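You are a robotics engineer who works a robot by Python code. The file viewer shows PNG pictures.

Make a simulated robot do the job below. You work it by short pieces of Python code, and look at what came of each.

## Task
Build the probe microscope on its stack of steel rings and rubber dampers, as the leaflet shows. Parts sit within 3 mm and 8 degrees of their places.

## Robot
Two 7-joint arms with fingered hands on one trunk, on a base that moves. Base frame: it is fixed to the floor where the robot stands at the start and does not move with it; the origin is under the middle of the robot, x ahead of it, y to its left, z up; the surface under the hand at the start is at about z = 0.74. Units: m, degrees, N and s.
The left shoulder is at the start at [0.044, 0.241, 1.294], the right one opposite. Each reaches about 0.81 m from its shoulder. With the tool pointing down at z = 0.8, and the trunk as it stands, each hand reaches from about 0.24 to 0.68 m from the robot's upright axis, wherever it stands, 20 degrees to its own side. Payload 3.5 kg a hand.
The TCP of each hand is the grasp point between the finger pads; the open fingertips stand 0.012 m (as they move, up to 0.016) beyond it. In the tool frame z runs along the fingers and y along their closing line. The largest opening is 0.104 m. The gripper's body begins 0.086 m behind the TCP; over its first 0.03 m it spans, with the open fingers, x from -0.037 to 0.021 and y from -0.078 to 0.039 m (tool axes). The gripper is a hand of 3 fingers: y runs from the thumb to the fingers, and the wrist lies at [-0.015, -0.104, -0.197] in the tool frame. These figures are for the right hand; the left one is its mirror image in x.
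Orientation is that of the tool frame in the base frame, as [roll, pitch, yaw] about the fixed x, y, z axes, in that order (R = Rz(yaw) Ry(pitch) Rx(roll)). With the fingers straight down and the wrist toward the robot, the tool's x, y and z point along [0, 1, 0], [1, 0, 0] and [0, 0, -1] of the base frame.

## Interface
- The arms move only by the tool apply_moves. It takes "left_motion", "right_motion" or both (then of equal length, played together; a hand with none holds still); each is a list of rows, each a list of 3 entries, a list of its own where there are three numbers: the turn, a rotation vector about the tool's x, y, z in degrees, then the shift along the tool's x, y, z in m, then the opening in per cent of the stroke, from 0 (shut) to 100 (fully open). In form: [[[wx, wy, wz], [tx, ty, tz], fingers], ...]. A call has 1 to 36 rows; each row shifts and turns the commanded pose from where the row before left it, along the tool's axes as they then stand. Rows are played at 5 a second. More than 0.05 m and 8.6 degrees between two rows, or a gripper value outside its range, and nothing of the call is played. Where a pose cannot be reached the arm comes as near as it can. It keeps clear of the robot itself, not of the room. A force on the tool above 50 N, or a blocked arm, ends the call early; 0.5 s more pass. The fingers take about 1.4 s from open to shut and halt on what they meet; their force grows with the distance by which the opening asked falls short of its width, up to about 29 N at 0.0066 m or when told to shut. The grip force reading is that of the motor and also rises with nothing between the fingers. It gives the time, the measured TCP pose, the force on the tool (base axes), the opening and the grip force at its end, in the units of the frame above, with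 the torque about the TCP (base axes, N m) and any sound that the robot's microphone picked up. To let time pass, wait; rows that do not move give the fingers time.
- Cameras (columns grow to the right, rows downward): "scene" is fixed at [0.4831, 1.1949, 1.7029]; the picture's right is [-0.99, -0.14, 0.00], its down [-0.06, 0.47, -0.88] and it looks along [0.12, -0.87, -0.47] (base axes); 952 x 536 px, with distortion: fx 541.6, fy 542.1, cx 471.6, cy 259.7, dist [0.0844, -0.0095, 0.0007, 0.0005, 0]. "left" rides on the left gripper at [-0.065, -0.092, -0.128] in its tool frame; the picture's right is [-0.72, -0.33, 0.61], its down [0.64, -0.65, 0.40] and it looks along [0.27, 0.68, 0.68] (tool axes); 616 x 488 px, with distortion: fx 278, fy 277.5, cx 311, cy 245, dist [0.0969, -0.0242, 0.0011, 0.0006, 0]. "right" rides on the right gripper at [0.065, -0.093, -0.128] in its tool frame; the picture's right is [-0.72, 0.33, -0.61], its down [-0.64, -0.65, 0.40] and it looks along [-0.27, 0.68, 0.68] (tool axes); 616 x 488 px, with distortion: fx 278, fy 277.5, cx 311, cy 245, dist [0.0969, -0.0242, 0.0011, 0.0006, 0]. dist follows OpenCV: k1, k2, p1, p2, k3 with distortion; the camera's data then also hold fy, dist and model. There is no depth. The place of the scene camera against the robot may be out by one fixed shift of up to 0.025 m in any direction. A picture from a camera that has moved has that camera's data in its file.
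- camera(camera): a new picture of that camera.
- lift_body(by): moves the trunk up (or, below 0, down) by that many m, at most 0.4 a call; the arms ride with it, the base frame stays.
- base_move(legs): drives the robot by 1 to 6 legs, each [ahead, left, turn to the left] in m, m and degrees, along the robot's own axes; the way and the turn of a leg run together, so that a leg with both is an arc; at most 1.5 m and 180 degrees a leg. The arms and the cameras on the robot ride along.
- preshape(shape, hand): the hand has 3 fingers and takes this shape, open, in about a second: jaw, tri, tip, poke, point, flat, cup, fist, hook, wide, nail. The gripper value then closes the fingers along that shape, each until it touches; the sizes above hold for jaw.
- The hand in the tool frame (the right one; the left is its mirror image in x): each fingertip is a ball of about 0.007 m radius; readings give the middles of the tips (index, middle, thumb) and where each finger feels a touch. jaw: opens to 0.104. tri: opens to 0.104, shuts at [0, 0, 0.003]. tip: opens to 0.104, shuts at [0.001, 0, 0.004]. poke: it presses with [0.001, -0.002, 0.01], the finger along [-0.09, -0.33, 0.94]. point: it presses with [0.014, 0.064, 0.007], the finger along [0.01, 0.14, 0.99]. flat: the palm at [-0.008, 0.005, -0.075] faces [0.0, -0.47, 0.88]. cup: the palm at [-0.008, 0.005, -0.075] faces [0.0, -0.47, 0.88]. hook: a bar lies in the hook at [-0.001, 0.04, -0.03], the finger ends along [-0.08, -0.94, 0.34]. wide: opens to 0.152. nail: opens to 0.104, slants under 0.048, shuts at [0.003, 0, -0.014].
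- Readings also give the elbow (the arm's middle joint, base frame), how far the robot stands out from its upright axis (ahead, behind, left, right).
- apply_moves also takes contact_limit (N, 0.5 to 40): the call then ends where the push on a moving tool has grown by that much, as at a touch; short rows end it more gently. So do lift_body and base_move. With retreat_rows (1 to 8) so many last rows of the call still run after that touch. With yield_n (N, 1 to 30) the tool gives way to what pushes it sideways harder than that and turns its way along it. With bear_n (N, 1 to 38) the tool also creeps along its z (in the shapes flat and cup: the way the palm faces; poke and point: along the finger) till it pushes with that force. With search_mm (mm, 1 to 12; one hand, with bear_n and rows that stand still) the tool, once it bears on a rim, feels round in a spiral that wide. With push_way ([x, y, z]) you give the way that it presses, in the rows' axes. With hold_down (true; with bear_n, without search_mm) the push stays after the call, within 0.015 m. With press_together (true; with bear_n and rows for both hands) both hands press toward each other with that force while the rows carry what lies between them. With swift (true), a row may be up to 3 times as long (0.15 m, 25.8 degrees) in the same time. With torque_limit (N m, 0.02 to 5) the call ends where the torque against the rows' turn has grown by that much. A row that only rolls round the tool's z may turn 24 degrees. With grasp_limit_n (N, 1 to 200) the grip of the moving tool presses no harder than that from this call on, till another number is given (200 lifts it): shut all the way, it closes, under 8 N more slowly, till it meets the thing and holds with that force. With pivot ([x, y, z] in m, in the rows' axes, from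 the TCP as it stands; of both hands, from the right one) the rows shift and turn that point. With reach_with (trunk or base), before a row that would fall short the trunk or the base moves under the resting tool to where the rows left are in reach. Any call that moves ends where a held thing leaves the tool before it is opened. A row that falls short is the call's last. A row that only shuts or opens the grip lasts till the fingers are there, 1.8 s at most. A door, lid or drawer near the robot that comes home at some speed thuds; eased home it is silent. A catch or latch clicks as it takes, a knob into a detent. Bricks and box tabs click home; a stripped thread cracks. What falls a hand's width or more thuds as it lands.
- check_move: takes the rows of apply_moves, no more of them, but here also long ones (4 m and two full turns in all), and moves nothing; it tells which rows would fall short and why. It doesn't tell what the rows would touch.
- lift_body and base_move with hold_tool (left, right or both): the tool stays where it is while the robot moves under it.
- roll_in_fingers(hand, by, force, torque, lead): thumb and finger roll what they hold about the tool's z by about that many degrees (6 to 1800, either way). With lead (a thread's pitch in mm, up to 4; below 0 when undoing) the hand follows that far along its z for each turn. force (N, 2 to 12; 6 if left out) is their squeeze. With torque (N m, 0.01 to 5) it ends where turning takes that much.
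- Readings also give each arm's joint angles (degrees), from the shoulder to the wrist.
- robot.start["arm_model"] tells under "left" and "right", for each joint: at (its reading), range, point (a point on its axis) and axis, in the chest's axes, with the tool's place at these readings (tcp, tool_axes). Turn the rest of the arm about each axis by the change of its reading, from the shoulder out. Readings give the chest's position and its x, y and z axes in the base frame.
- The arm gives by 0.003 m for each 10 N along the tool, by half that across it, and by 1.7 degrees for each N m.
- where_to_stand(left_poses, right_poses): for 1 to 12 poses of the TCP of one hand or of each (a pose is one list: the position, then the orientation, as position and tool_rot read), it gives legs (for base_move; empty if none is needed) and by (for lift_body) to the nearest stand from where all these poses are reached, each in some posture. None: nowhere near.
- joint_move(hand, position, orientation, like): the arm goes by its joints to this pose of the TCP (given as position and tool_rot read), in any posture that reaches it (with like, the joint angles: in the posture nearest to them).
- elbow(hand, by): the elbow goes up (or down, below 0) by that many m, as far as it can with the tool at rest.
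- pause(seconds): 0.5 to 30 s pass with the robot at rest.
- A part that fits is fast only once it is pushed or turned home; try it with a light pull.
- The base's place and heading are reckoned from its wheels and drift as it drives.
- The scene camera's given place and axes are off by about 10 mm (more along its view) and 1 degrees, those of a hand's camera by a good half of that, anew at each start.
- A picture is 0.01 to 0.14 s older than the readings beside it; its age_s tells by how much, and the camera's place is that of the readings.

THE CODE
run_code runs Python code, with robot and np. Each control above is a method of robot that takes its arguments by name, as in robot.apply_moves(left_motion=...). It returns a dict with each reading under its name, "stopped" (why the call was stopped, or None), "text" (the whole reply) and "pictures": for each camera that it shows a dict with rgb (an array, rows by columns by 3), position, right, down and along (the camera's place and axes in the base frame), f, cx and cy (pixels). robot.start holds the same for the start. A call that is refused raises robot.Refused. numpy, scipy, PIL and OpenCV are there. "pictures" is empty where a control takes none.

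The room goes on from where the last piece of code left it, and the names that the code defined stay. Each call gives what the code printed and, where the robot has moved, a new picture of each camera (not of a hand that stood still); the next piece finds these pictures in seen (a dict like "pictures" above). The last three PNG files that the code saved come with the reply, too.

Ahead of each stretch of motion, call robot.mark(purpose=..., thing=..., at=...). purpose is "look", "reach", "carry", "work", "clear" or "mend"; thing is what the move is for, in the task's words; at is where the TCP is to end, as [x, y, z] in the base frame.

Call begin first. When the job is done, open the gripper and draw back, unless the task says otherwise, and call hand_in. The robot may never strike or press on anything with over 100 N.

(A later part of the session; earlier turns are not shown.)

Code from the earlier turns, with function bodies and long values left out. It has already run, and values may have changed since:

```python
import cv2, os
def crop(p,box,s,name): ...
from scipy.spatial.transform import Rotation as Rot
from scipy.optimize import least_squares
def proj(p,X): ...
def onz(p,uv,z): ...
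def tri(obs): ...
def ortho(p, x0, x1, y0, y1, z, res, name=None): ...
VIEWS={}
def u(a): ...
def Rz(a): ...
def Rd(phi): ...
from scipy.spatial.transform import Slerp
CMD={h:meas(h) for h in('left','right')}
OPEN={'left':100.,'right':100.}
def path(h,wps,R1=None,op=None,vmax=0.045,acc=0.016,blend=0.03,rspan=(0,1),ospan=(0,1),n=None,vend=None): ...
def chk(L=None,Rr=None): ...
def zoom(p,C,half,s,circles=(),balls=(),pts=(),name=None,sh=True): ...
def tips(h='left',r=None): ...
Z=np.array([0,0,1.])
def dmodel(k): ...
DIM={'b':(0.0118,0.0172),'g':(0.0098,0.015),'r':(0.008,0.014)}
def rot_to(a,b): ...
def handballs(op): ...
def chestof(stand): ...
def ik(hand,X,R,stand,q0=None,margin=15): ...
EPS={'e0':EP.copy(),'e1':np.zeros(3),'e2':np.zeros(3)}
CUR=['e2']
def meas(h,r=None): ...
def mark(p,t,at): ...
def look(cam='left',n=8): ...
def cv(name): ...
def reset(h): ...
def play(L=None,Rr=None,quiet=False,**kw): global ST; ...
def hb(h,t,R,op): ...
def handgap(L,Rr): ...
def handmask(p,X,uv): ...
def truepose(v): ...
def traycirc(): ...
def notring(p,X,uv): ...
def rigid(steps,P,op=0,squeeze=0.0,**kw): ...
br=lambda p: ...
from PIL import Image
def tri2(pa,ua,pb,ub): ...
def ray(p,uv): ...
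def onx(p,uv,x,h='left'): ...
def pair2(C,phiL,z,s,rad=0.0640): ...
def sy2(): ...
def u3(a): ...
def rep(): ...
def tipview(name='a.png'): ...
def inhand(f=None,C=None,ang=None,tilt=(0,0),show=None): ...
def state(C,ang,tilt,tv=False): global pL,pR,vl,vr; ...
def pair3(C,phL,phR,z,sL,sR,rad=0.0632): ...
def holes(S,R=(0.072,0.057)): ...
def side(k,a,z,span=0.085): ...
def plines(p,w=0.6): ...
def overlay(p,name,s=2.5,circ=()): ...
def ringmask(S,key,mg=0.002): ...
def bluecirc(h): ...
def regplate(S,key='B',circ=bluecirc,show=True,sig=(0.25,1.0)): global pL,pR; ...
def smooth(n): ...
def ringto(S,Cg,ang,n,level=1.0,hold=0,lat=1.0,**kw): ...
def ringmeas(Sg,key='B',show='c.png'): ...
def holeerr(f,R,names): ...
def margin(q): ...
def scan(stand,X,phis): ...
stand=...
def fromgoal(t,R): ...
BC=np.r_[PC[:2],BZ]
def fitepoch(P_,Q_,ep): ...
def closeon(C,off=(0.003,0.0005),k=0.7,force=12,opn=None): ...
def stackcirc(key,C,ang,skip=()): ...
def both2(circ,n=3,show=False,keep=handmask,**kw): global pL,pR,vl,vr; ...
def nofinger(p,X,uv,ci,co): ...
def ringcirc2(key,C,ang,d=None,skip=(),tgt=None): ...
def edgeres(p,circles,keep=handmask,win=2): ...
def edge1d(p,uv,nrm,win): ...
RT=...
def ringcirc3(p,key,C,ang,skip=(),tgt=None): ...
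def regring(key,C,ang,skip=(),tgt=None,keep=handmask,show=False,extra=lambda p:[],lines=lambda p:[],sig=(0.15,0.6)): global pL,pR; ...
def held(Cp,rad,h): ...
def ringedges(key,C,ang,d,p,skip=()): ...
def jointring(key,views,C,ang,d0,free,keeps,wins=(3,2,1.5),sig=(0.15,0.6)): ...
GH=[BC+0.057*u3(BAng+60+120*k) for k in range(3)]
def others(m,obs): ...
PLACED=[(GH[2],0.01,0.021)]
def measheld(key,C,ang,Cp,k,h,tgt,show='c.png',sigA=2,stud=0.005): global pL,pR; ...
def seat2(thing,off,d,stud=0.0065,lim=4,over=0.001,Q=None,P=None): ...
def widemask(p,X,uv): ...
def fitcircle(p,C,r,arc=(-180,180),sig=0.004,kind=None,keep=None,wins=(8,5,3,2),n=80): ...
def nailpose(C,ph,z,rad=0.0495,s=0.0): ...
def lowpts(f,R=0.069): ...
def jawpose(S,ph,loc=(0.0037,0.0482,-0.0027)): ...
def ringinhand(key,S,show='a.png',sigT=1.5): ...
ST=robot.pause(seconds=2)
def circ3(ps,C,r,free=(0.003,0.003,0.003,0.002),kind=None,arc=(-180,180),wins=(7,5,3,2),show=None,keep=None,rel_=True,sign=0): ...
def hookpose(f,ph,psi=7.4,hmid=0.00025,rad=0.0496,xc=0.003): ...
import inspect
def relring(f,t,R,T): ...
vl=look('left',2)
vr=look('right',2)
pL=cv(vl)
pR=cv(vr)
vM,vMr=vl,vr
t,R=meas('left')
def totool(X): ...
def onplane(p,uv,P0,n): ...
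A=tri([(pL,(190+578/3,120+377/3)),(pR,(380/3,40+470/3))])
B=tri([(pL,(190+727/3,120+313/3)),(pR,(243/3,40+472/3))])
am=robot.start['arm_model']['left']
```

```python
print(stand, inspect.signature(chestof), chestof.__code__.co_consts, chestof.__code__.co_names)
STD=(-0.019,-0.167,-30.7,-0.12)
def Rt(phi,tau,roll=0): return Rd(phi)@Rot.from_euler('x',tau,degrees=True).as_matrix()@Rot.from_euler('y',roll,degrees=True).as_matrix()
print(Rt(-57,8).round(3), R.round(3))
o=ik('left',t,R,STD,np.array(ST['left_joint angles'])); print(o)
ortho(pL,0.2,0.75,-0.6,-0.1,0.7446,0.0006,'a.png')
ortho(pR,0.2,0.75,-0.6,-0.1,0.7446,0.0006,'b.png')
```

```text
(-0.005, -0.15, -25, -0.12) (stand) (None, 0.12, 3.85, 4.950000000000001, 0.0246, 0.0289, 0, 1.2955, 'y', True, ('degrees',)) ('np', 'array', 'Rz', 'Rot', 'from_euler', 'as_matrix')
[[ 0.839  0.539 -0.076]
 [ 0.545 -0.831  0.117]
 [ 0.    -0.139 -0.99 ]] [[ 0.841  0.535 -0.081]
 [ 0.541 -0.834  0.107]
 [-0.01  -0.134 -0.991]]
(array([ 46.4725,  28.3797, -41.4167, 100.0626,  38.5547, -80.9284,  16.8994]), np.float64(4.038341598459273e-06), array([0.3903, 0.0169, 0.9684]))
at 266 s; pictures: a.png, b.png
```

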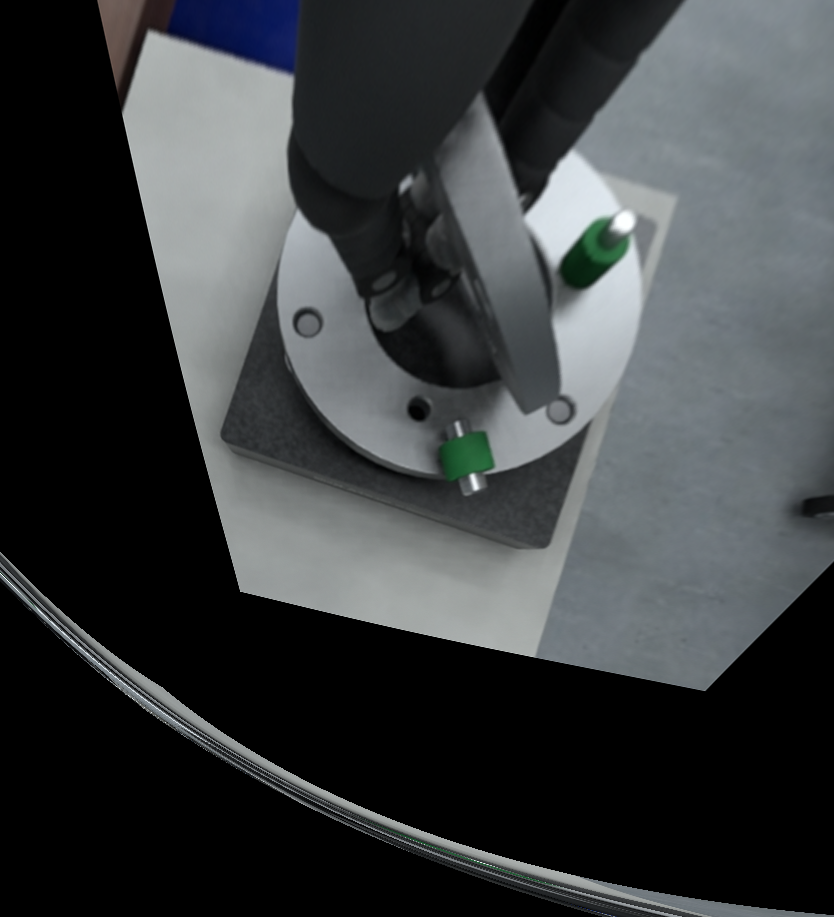

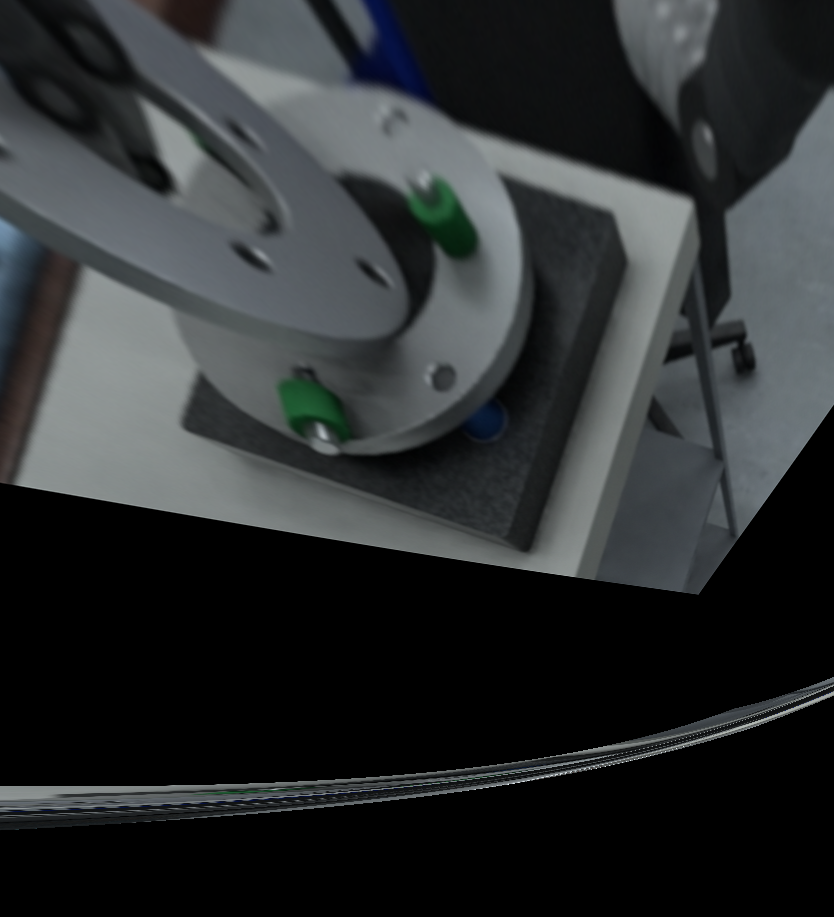

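```python
print([k for k in VIEWS if k.startswith('scene')][-5:])
vs=look('scene',2); pS=cv(vs)
for uv in [(617,300),(499,271),(456,319),(590,356)]: print(uv,onz(pS,uv,0.7446))
for uv in [(482,178),(412,452)]: print('plate',onz(pL,uv,0.7446))
for uv in [(480,163),(404,457)]: print('plate top',onz(pL,uv,0.7646))
# ring: holes seen in the right view
def f_res(x,show=False):
    C=x[:3]; Rr=Rot.from_rotvec(x[3:6]).as_matrix()@Rinit
    out=[]
    for (rr,an),uv in HOL:
        out+=list(np.ravel(proj(pR,C+Rr@np.r_[rr*np.cos(np.radians(an)),rr*np.sin(np.radians(an)),0]))-uv)
    for uv,hh in EDL:
        P=C+np.c_[0.069*np.cos(TT),0.069*np.sin(TT),0*TT+hh]@Rr.T
        out.append(np.linalg.norm(proj(pL,P)-uv,axis=1).min())
    for uv,rr in EDR:
        P=C+np.c_[rr*np.cos(TT),rr*np.sin(TT),0*TT]@Rr.T
        out.append(np.linalg.norm(proj(pR,P)-uv,axis=1).min())
    return np.array(out)
TT=np.linspace(0,2*np.pi,1440)
c6=lambda x,y:np.array([130+x/6,40+y/6])
c3=lambda x,y:np.array([190+x/3,120+y/3])
HOL=[((0.057,0),c6(322,1130)),((0.041,60),c6(468,944)),((0.041,-60),c6(232,903)),((0.057,-120),c6(230,548))]
EDL=[(c3(150,390),0),(c3(300,305),0),(c3(450,225),0),(c3(515,203),0),(c3(200,460),-0.01),(c3(400,335),-0.01),(c3(550,252),-0.01)]
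EDR=[(c6(85,850),0.069),(c6(130,1070),0.069),(c6(300,1195),0.069),(c6(500,1050),0.069),(c6(580,800),0.069),(c6(130,550),0.069),(c6(300,390),0.069),(c6(370,985),0.0305),(c6(470,860),0.0305),(c6(272,850),0.0305)]
a0=u3(-65)*np.cos(0.3)+Z*np.sin(0.3); x0=np.cross(a0,np.cross(-Z,a0)); x0/=np.linalg.norm(x0)
Rinit=np.c_[x0,np.cross(a0,x0),a0]
o=least_squares(f_res,np.r_[0.53,-0.34,0.84,0,0,0],x_scale=[.01]*3+[.1]*3,loss='soft_l1')
print(o.fun.round(1)); Cs=o.x[:3]; Rs=Rot.from_rotvec(o.x[3:6]).as_matrix()@Rinit
print(Cs,Rs.round(3),'az',np.degrees(np.arctan2(Rs[1,2],Rs[0,2])),'el',np.degrees(np.arcsin(Rs[2,2])))
print('in tool',totool(Cs).round(4),(R.T@Rs).round(3))
print('up dir in ring',np.degrees(np.arctan2(Rs[2,1],Rs[2,0])))
print('tips in ring',((tips('left')-Cs)@Rs*1000).round(1), 'touch',((t+R@np.array([-0.0031,-0.0172,-0.0586])-Cs)@Rs*1000).round(1))
zoom(pR,Cs,0.08,3,name='a.png') if False else None
im=cv2.resize(pR['rgb'][40:300,80:280],None,fx=4,fy=4,interpolation=cv2.INTER_CUBIC)
def drawring(im,p,C,Rr,x0,y0,s):
    for rr,cc,hh in [(0.069,(0,0),0),(0.0305,(0,0),0),(0.069,(0,0),-0.01)]+[(0.0061,0.057*u(a),0) for a in (0,120,240)]+[(0.005,0.041*u(a),0) for a in (60,180,300)]:
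        P=C+np.c_[cc[0]+rr*np.cos(TT[::20]),cc[1]+rr*np.sin(TT[::20]),0*TT[::20]+hh]@Rr.T
        for q in proj(p,P): cv2.circle(im,(int((q[0]-x0+.5)*s),int((q[1]-y0+.5)*s)),1,(255,255,0),-1)
drawring(im,pR,Cs,Rs,80,40,4); Image.fromarray(im).save('a.png')
```

```text
['scene', 'scene1']
(617, 300) [[ 0.2298 -0.3668  0.7446]]
(499, 271) [[ 0.6347 -0.5017  0.7446]]
(456, 319) [[ 0.7343 -0.1758  0.7446]]
(590, 356) [[ 0.3283 -0.054   0.7446]]
plate [[ 0.4206 -0.4142  0.7446]]
plate [[ 0.4821 -0.2367  0.7446]]
plate top [[ 0.4202 -0.4139  0.7646]]
plate top [[ 0.4807 -0.2383  0.7646]]
[ 0.4 -0.3  0.2  0.6 -0.3  0.3 -0.7  1.1  0.6  0.7  0.   0.1  0.3  0.3  0.   0.8  0.1  0.3  0.1  0.1  2.   1.2  0.2  0.4  0.2]
[ 0.5327 -0.3403  0.8401] [[ 0.012  0.939  0.343]
 [-0.577  0.286 -0.765]
 [-0.817 -0.189  0.545]] az -65.88610923013712 el 33.0334572259367
in tool [ 0.0046  0.0356 -0.0132] [[-0.294  0.947 -0.132]
 [ 0.597  0.29   0.748]
 [ 0.747  0.141 -0.65 ]]
up dir in ring -166.98941208469606
tips in ring [[ -7.3 -17.4 -34.7]
 [ -9.   -0.3 -33.8]
 [-11.1 -11.5 -30.9]] touch [-63.1 -29.   -9.1]
at 266 s; pictures: a.png
```

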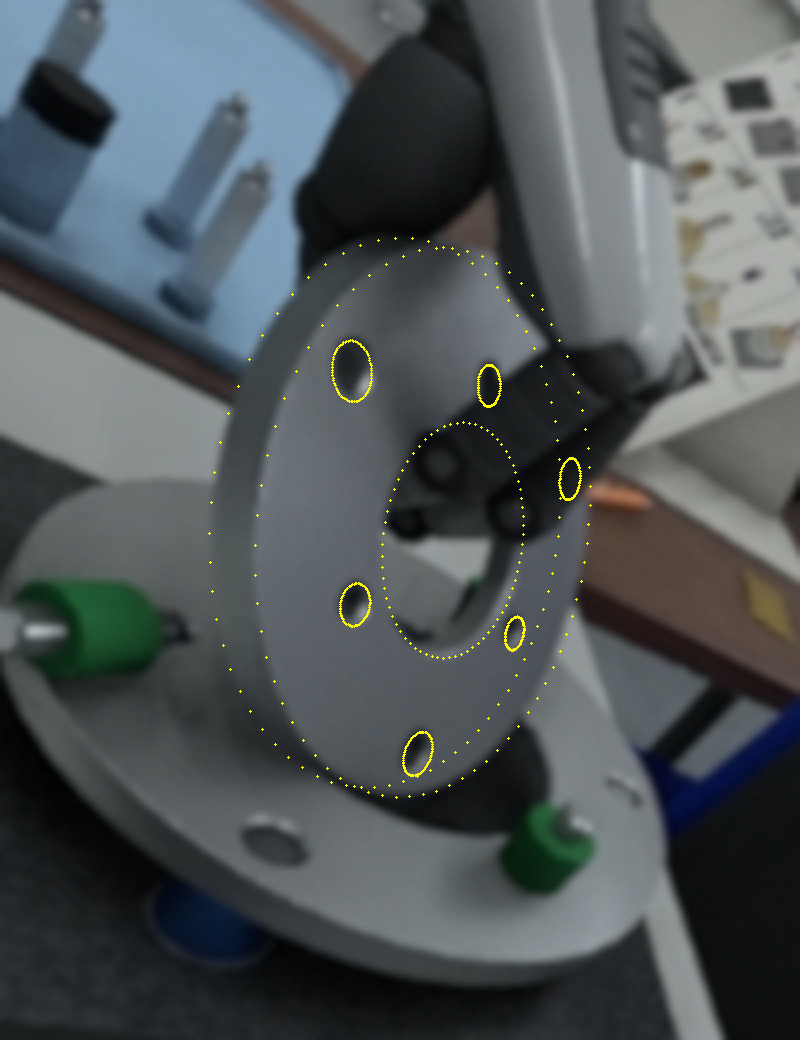

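```python
def ringdist(C,Rr,P):
    L=(P-C)@Rr; r_=np.hypot(L[:,0],L[:,1])
    dr=np.maximum(np.maximum(r_-0.069,0.0305-r_),0); dz=np.maximum(np.maximum(L[:,2],-0.01-L[:,2]),0)
    return np.hypot(dr,dz)
A36=np.linspace(0,2*np.pi,36)
for k in (0,2):
    P=np.array([np.r_[GH[k][:2]+rr*np.array([np.cos(a),np.sin(a)]),z] for rr,z in [(0.0099,0.795),(0.0099,0.80),(0.0099,0.807),(0.004,0.813)] for a in A36])
    print(k,ringdist(Cs,Rs,P).min())
P=np.c_[BC[0]+0.0436*np.cos(TT),BC[1]+0.0436*np.sin(TT),0*TT+0.7916]; d=ringdist(Cs,Rs,P); print('rim',d.min(),np.degrees(TT[d<0.0008]).round()[::8])
def iks(hand,X,Rr,q0=None,st=STD):
    q,e_,el=ik(hand,np.array(X),Rr,st,q0,margin=6)
    rg=np.array(robot.start['arm_model'][hand]['range'])
    return q,e_,np.minimum(q-rg[:,0],rg[:,1]-q).min()
qL=np.array(ST['left_joint angles']); qR=np.array(ST['right_joint angles'])
print('stack lever')
for tau in (22,27,32):
    print(tau,[(ph,'X' if (o_:=iks('left',np.r_[BC[:2]-0.052*u(ph),0.812],Rt(ph,tau),qL))[1]>0.5 else int(o_[2])) for ph in range(-135,16,15)])
print('cart')
for X in [(0.38,-0.18),(0.40,-0.26),(0.36,-0.26),(0.50,-0.16)]:
  for tau in (37,45):
    print(X,tau,[(ph,'X' if (o_:=iks('left',np.r_[X,0.775],Rt(ph,tau),qL))[1]>0.5 else int(o_[2])) for ph in range(-135,16,15)])
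G1c=np.array([0.462,-0.354,0.8015])
for hand,q0 in (('left',qL),('right',qR)):
  for ph in (-80,100):
    print(hand,ph,[(b,'X' if (o_:=iks(hand,G1c,Rot.from_rotvec(np.radians(b)*u3(100)).as_matrix()@Rd(ph),q0))[1]>0.5 else int(o_[2])) for b in (-55,-45,-30,0,30,45,55)])
crop(pL,(370,205,445,265),12,'a.png'); crop(pR,(65,175,140,220),12,'b.png')
```

```text
0 0.0
2 0.02920101001828953
rim 0.0 [ 11.  13.  15.  17.  19.  21.  23. 206. 208. 210. 212.]
stack lever
22 [(-135, 26), (-120, 29), (-105, 29), (-90, 28), (-75, 27), (-60, 25), (-45, 22), (-30, 18), (-15, 13), (0, 9), (15, 6)]
27 [(-135, 26), (-120, 26), (-105, 26), (-90, 25), (-75, 24), (-60, 22), (-45, 20), (-30, 16), (-15, 13), (0, 9), (15, 6)]
32 [(-135, 25), (-120, 25), (-105, 23), (-90, 22), (-75, 20), (-60, 19), (-45, 18), (-30, 15), (-15, 12), (0, 8), (15, 7)]
cart
(0.38, -0.18) 37 [(-135, 18), (-120, 17), (-105, 16), (-90, 14), (-75, 14), (-60, 13), (-45, 14), (-30, 14), (-15, 13), (0, 11), (15, 6)]
(0.38, -0.18) 45 [(-135, 12), (-120, 10), (-105, 9), (-90, 8), (-75, 8), (-60, 9), (-45, 10), (-30, 11), (-15, 12), (0, 11), (15, 11)]
(0.4, -0.26) 37 [(-135, 17), (-120, 16), (-105, 15), (-90, 14), (-75, 13), (-60, 12), (-45, 11), (-30, 11), (-15, 10), (0, 9), (15, 6)]
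(0.4, -0.26) 45 [(-135, 12), (-120, 11), (-105, 9), (-90, 8), (-75, 8), (-60, 8), (-45, 9), (-30, 9), (-15, 8), (0, 8), (15, 7)]
(0.36, -0.26) 37 [(-135, 15), (-120, 14), (-105, 13), (-90, 12), (-75, 10), (-60, 10), (-45, 9), (-30, 9), (-15, 8), (0, 7), (15, 5)]
(0.36, -0.26) 45 [(-135, 10), (-120, 8), (-105, 7), (-90, 6), (-75, 6), (-60, 6), (-45, 5), (-30, 7), (-15, 7), (0, 7), (15, 5)]
(0.5, -0.16) 37 [(-135, 23), (-120, 22), (-105, 21), (-90, 20), (-75, 19), (-60, 18), (-45, 18), (-30, 17), (-15, 17), (0, 15), (15, 14)]
(0.5, -0.16) 45 [(-135, 19), (-120, 17), (-105, 15), (-90, 14), (-75, 13), (-60, 13), (-45, 13), (-30, 13), (-15, 14), (0, 14), (15, 13)]
left -80 [(-55, 37), (-45, 34), (-30, 34), (0, 45), (30, 38), (45, 32), (55, 25)]
left 100 [(-55, 'X'), (-45, 'X'), (-30, 'X'), (0, 'X'), (30, 'X'), (45, 'X'), (55, 'X')]
right -80 [(-55, 5), (-45, 5), (-30, 5), (0, 'X'), (30, 'X'), (45, 'X'), (55, 'X')]
right 100 [(-55, 33), (-45, 29), (-30, 24), (0, 'X'), (30, 'X'), (45, 'X'), (55, 'X')]
at 266 s; pictures: a.png, b.png
```

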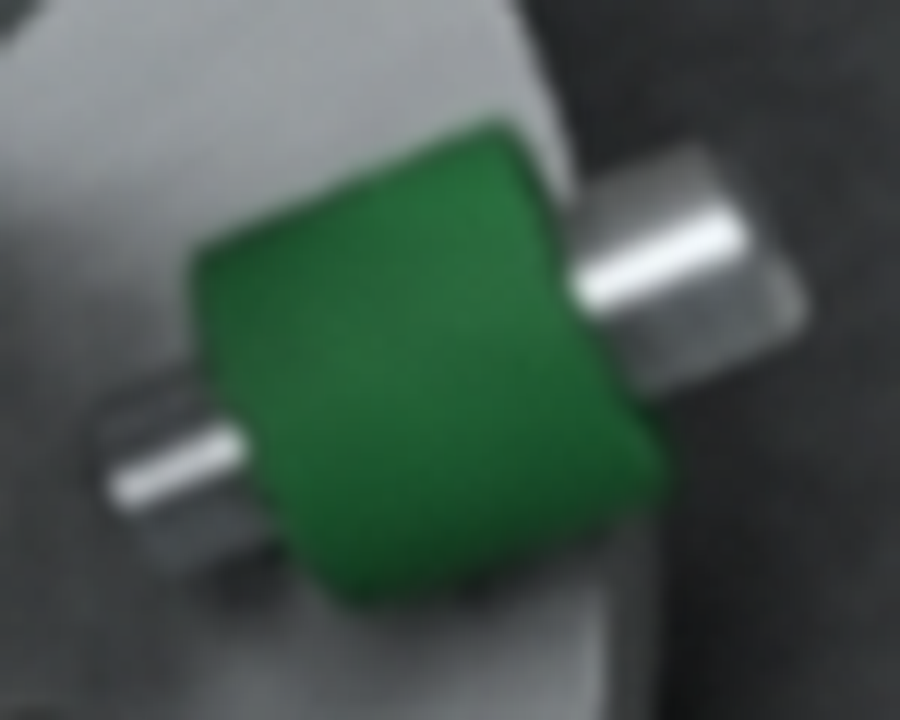

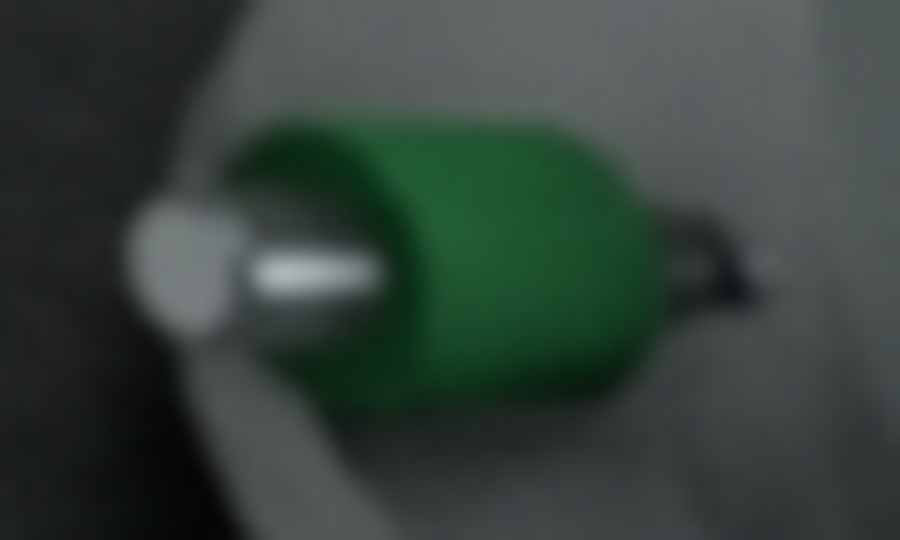

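```python
pL=cv(vM); pR=cv(vMr)
a12=lambda x,y:np.array([370+x/12-0.46,205+y/12-0.46]); b12=lambda x,y:np.array([65+x/12-0.46,175+y/12-0.46])
Xo,e_=tri([(pL,a12(755,232)),(pR,b12(178,268))]); print('outer tip',Xo,e_)
for nm,uv in [('outer tip',a12(755,232)),('outer face',a12(590,300)),('inner face',a12(262,432)),('inner tip',a12(125,485))]:
    print(nm,onz(pL,uv,0.7916+0.0099))
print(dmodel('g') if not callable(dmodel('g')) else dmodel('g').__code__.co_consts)
def drawcyl(p,C,a,segs,half=22,s=16):
    c=np.ravel(proj(p,C)); x0,y0=int(c[0]-half),int(c[1]-half)
    im=cv2.resize(np.ascontiguousarray(p['rgb'][max(y0,0):y0+2*half,max(x0,0):x0+2*half]).astype(np.uint8),None,fx=s,fy=s,interpolation=cv2.INTER_CUBIC)
    im=np.clip(255*(im/255.)**0.7,0,255).astype(np.uint8)
    Q=rot_to(Z,a)
    for rr,hh in segs:
        P=C+np.c_[rr*np.cos(A36),rr*np.sin(A36),0*A36+hh]@Q.T
        for q in proj(p,P): cv2.circle(im,(int((q[0]-x0+.5)*s),int((q[1]-y0+.5)*s)),2,(255,255,0) if rr>0.006 else (255,0,0),-1)
    return im
Fo=onz(pL,a12(590,300),0.8015)[0]; Fi=onz(pL,a12(262,432),0.8015)[0]
ax=(Fo-Fi)/np.linalg.norm(Fo-Fi); Cm=(Fo+Fi)/2; print(ax,Cm,np.linalg.norm(Fo-Fi))
sg=[(0.0099,0.0075),(0.0099,-0.0075),(0.0045,0.0075+0.006),(0.0045,-0.0075-0.006)]
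Image.fromarray(np.hstack([drawcyl(pL,Cm,ax,sg,34,10),drawcyl(pR,Cm,ax,sg,34,10)])).save('a.png')
G2m=np.r_[GH[2][:2],0.7916+0.0075]
Image.fromarray(np.hstack([drawcyl(pL,G2m,Z,sg[:3]),drawcyl(pR,G2m,Z,sg[:3])])).save('b.png')
```

```text
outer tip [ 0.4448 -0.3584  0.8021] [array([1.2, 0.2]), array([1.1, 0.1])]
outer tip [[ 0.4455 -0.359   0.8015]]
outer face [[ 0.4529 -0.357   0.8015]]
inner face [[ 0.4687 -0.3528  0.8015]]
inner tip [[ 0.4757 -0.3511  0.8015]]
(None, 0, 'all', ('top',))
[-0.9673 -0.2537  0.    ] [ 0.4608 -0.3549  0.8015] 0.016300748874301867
at 266 s; pictures: a.png, b.png
```

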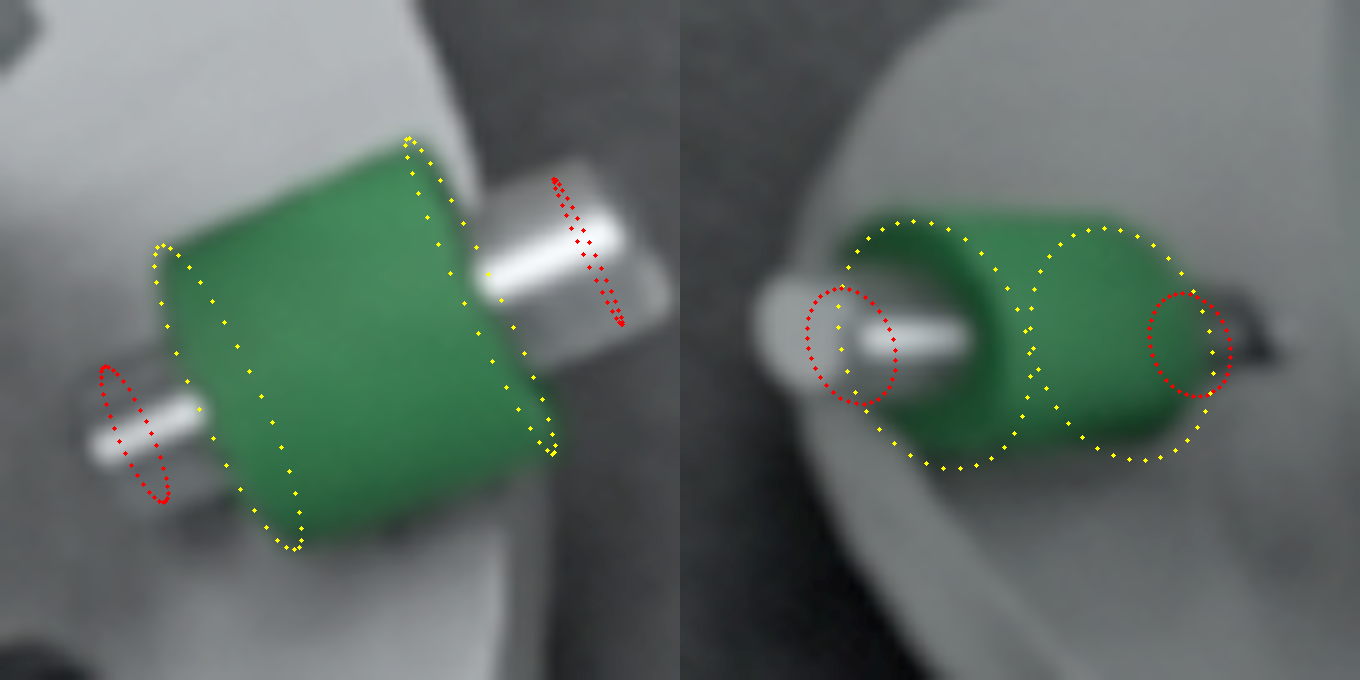

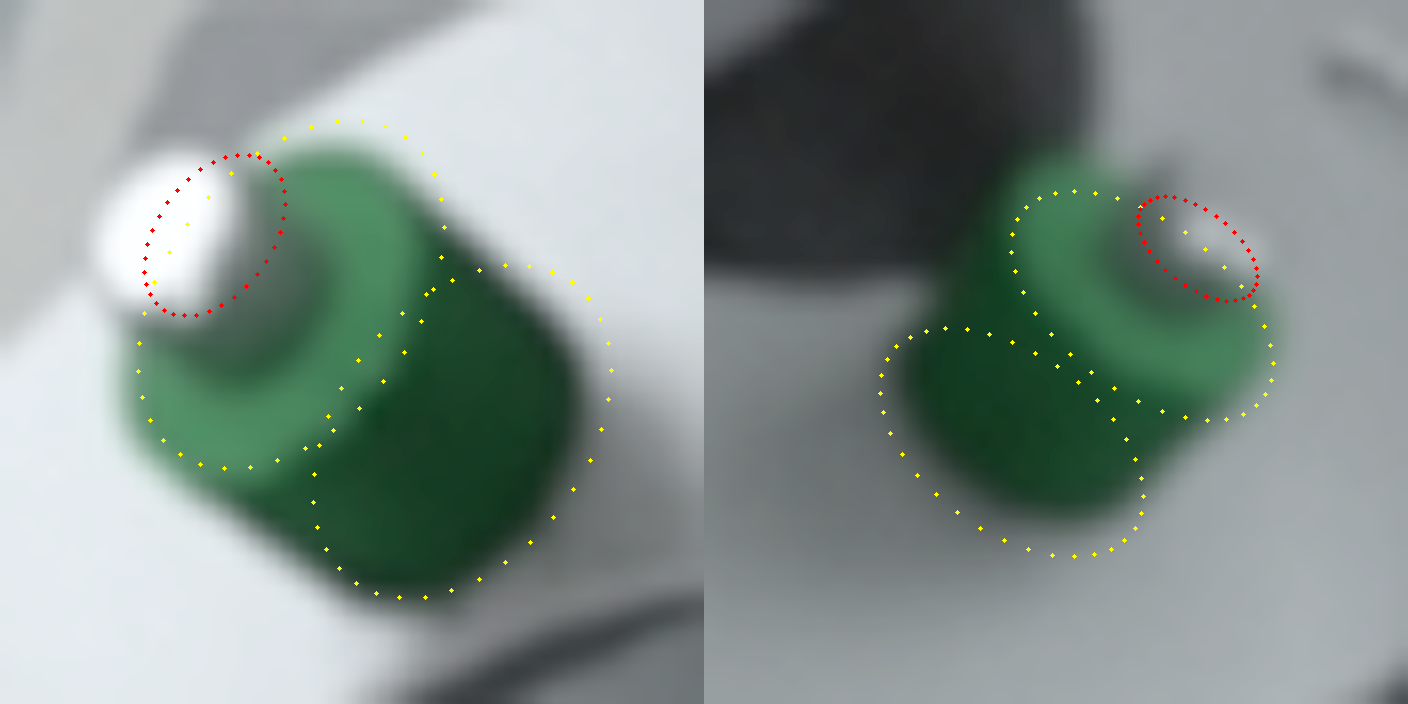

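```python
reset('left'); OPEN['left']=0
t0,R0=CMD['left']
t1=np.array([0.5394,-0.3572,0.878])-0.003*u3(-75); R1=Rt(-78,10)
sl=Slerp([0,1],Rot.from_matrix([R0,R1]))
ps=[]
for s in smooth(10):
    p=t0+(t1-t0)*np.array([s,s,0]); p[2]=t0[2]+(t1[2]-t0[2])*(0.45*(1-(1-s)**2)+0.55*s)
    ps.append((p,sl(s).as_matrix(),0))
print(np.array([p for p,_,_ in ps]))
print(chk(ps)['text'][:60])
mark('mend','small steel ring',t1)
r=play(ps)
vl=look('left',1); vr=look('right',1); pL=cv(vl); pR=cv(vr)
crop(pR,(0,0,320,380),2.5,'b.png')
```

```text
[[ 0.5095 -0.3128  0.8337]
 [ 0.5118 -0.3161  0.8385]
 [ 0.5152 -0.3208  0.8453]
 [ 0.5192 -0.3267  0.8528]
 [ 0.5237 -0.333   0.8601]
 [ 0.5281 -0.3393  0.8665]
 [ 0.5322 -0.3451  0.8715]
 [ 0.5355 -0.3499  0.8751]
 [ 0.5378 -0.3531  0.8773]
 [ 0.5386 -0.3543  0.878 ]]
every row is in reach
left fingertips at the last pose, as now bent (base frame): [[0.528, -0.351, 0.874], [0.545, -0.351, 0.874], [0.535, -0.352, 0.878]]
every row is in reach
left fingertips at the last pose, as n
t=269.0 left stop=None pos=[ 0.5387 -0.3536  0.8757] rot=[-169.5, 0.2, 12.5] err=[ 0.   0.7 -2.3] [ 0.4  0.3 -0.1] F=[0.4, 1.0, -9.2] M=[0.07, -0.04, 0.01] open=0.0 grip=29.1
   tips [[-0.0054, -0.0003, 0.0021], [0.0105, 0.0035, 0.0018], [0.0016, 0.0038, -0.0018]] q [61.0, 21.7, -43.2, 82.1, 52.9, -83.6, -8.6] chest [0.0231, -0.1956, 1.1749]
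   > left_touch: [[-0.0062, 0.0085, -0.0209], -, [-0.0014, -0.0012, -0.0219]]
at 269 s; pictures: scene, left, b.png
```

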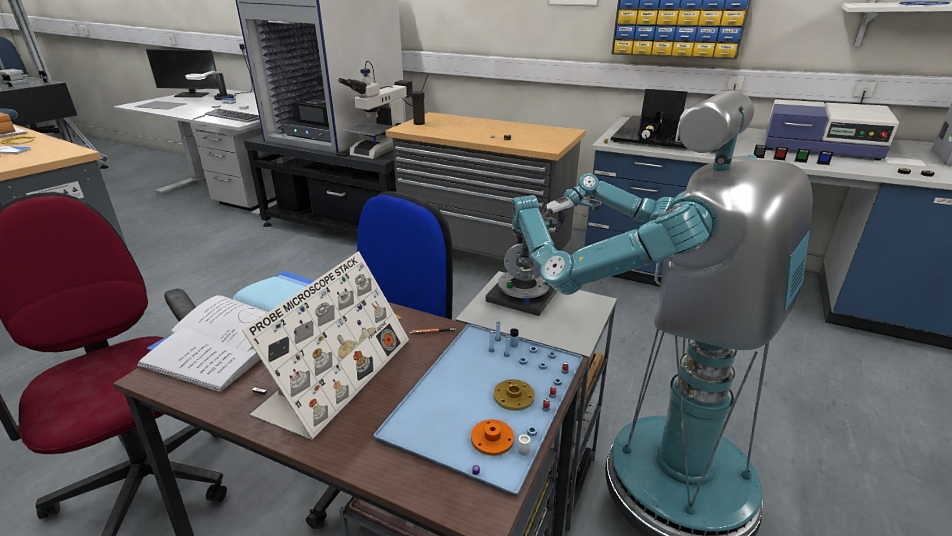

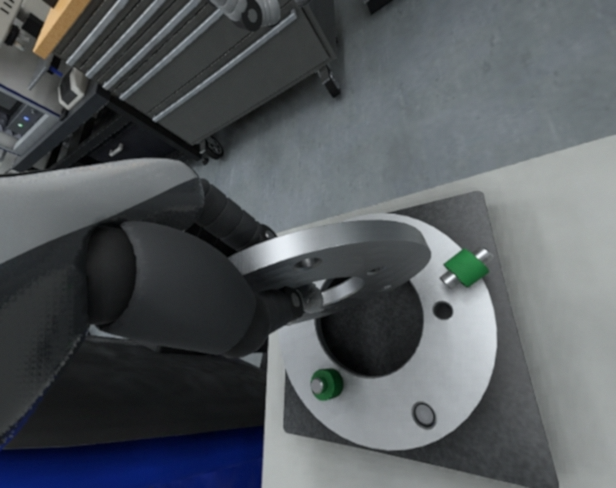

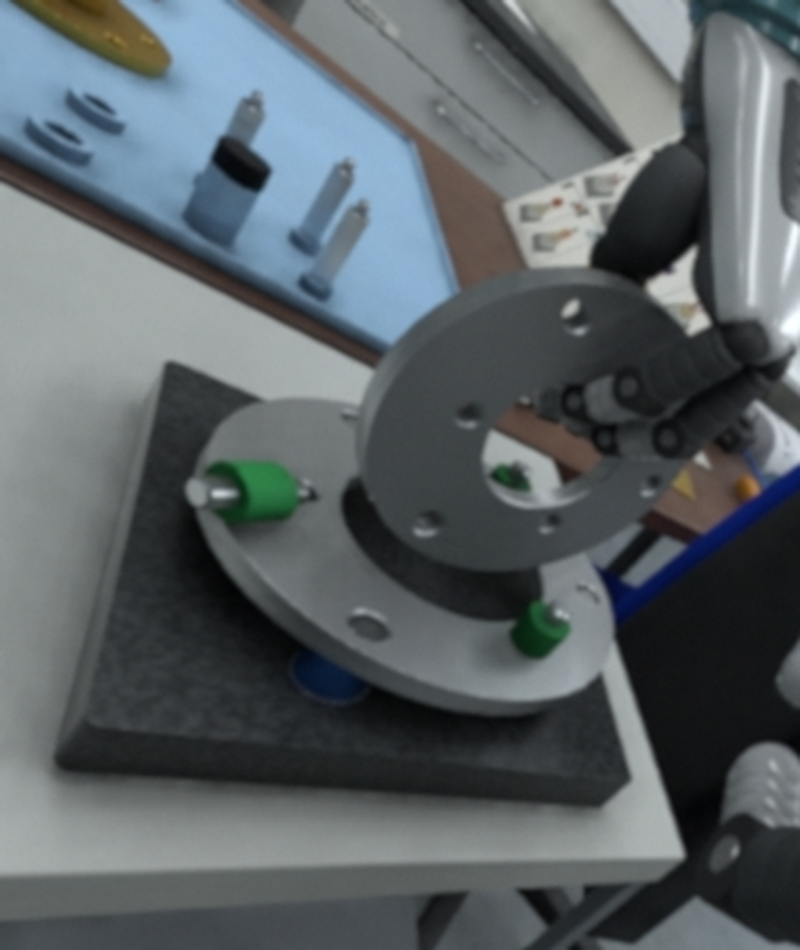

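```python
def fitfree(views,C,Rr,wins=(6,4,2.5,1.5)):
    pass
t,R=meas('left')
c25=lambda x,y:np.array([x/2.5-0.3,y/2.5-0.3])
HOL=[((0.057,0),c25(427,523)),((0.041,60),c25(550,522)),((0.041,-60),c25(469,414)),((0.057,-120),c25(574,317)),((0.057,120),c25(651,486))]
EDL=[((300,230),0),((350,222),0),((400,222),0)]
EDR=[(c25(370,460),0.069),(c25(500,571),0.069),(c25(440,553),0.069),(c25(480,303),0.069),(c25(580,283),0.069),(c25(482,460),0.0305),(c25(540,511),0.0305)]
a0=u3(-80); x0=-Z; Rinit=np.c_[x0,np.cross(a0,x0),a0]@Rz(-25)
o=least_squares(f_res,np.r_[0.535,-0.358,0.865,0,0,0],x_scale=[.01]*3+[.1]*3,loss='soft_l1')
print(o.fun.round(1)); Cs=o.x[:3]; Rs=Rot.from_rotvec(o.x[3:6]).as_matrix()@Rinit
print(Cs,'az',np.degrees(np.arctan2(Rs[1,2],Rs[0,2])),'el',np.degrees(np.arcsin(Rs[2,2])))
print('in tool',totool(Cs).round(4),(R.T@Rs).round(3))
print('up dir in ring',np.degrees(np.arctan2(Rs[2,1],Rs[2,0])))
print('tips in ring',((tips('left')-Cs)@Rs*1000).round(1))
# virtual camera for candidate parks
def vcam(p,t_old,R_old,t_new,R_new):
    Q=R_new@R_old.T; q=dict(p)
    q['position']=t_new+Q@(np.array(p['position'])-t_old)
    for k in ('right','down','along'): q[k]=Q@np.array(p[k])
    return q
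for X,ph,ta in [((0.44,-0.17,0.87),-65,10),((0.46,-0.18,0.87),-70,10),((0.45,-0.19,0.86),-60,5),((0.47,-0.19,0.86),-60,10)]:
    q=vcam(pL,t,R,np.array(X),Rt(ph,ta))
    print(X,ph,ta,q['position'].round(3),proj(q,np.array([Cm,np.r_[GH[1][:2],0.7916],np.r_[GH[1][:2],0.82],np.r_[BC[:2],0.7916]])).round().tolist())
```

```text
[ 1.  -0.3  0.1  0.3 -0.4  0.1  0.7  0.   0.7 -0.3  0.5  0.6  0.2  2.7  0.2  2.9  0.4  0.1  0.1  1.7]
[ 0.5375 -0.3695  0.8634] az -94.06769101070118 el 3.659605250258931
in tool [-0.0043  0.0173  0.0093] [[-0.5    0.822 -0.274]
 [ 0.072  0.355  0.932]
 [ 0.863  0.446 -0.237]]
up dir in ring -149.5224870945561
tips in ring [[ -7.  -10.4 -14.4]
 [-14.9   3.9 -15.2]
 [-13.5  -4.9 -11.6]]
(0.44, -0.17, 0.87) -65 10 [ 0.355 -0.139  0.999] [[313.0, 137.0], [300.0, 165.0], [284.0, 150.0], [263.0, 171.0]]
(0.46, -0.18, 0.87) -70 10 [ 0.378 -0.142  0.999] [[318.0, 143.0], [306.0, 173.0], [290.0, 158.0], [266.0, 182.0]]
(0.45, -0.19, 0.86) -60 5 [ 0.357 -0.157  0.983] [[340.0, 146.0], [324.0, 175.0], [307.0, 158.0], [285.0, 178.0]]
(0.47, -0.19, 0.86) -60 10 [ 0.383 -0.167  0.989] [[351.0, 126.0], [332.0, 157.0], [317.0, 140.0], [288.0, 161.0]]
at 269 s; pictures: none, as the robot has not moved
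```

```python
t0,R0=CMD['left']
tP=np.array([0.46,-0.185,0.878]); RP=Rt(-65,10)
ps=path('left',[t0+np.array([0,0.002,0.028]),np.r_[tP[:2]+[0.012,-0.03],t0[2]+0.028],tP],RP,0,vmax=0.025,acc=0.006,blend=0.02,rspan=(0.25,1))
print(len(ps)); chk(ps)
mark('mend','small steel ring',tP)
r=play(ps)
vl=look('left',3); vr=look('right',3); pL=cv(vl); pR=cv(vr)
crop(pR,(0,80,320,380),3,'b.png'); crop(pL,(200,80,420,260),4,'a.png')
```

```text
13
every row is in reach
left fingertips at the last pose, as now bent (base frame): [[0.447, -0.183, 0.875], [0.464, -0.179, 0.874], [0.455, -0.184, 0.878]]
t=272.1 left stop=None pos=[ 0.461  -0.185   0.8767] rot=[-170.1, 0.2, 25.5] err=[ 1.  -0.  -1.3] [-0.2  0.1 -0.1] F=[0.3, 0.0, -8.5] M=[0.14, 0.01, 0.03] open=0.0 grip=29.2
   tips [[-0.0054, -0.0003, 0.0021], [0.0105, 0.0035, 0.0018], [0.0016, 0.0038, -0.0018]] q [33.2, 51.0, -28.5, 127.2, 54.8, -85.3, 14.5] chest [0.0231, -0.1954, 1.1749]
   > left_touch: [[-0.0068, 0.008, -0.0219], -, [-0.0017, -0.0015, -0.0218]]
at 272 s; pictures: scene, left, b.png, a.png
```

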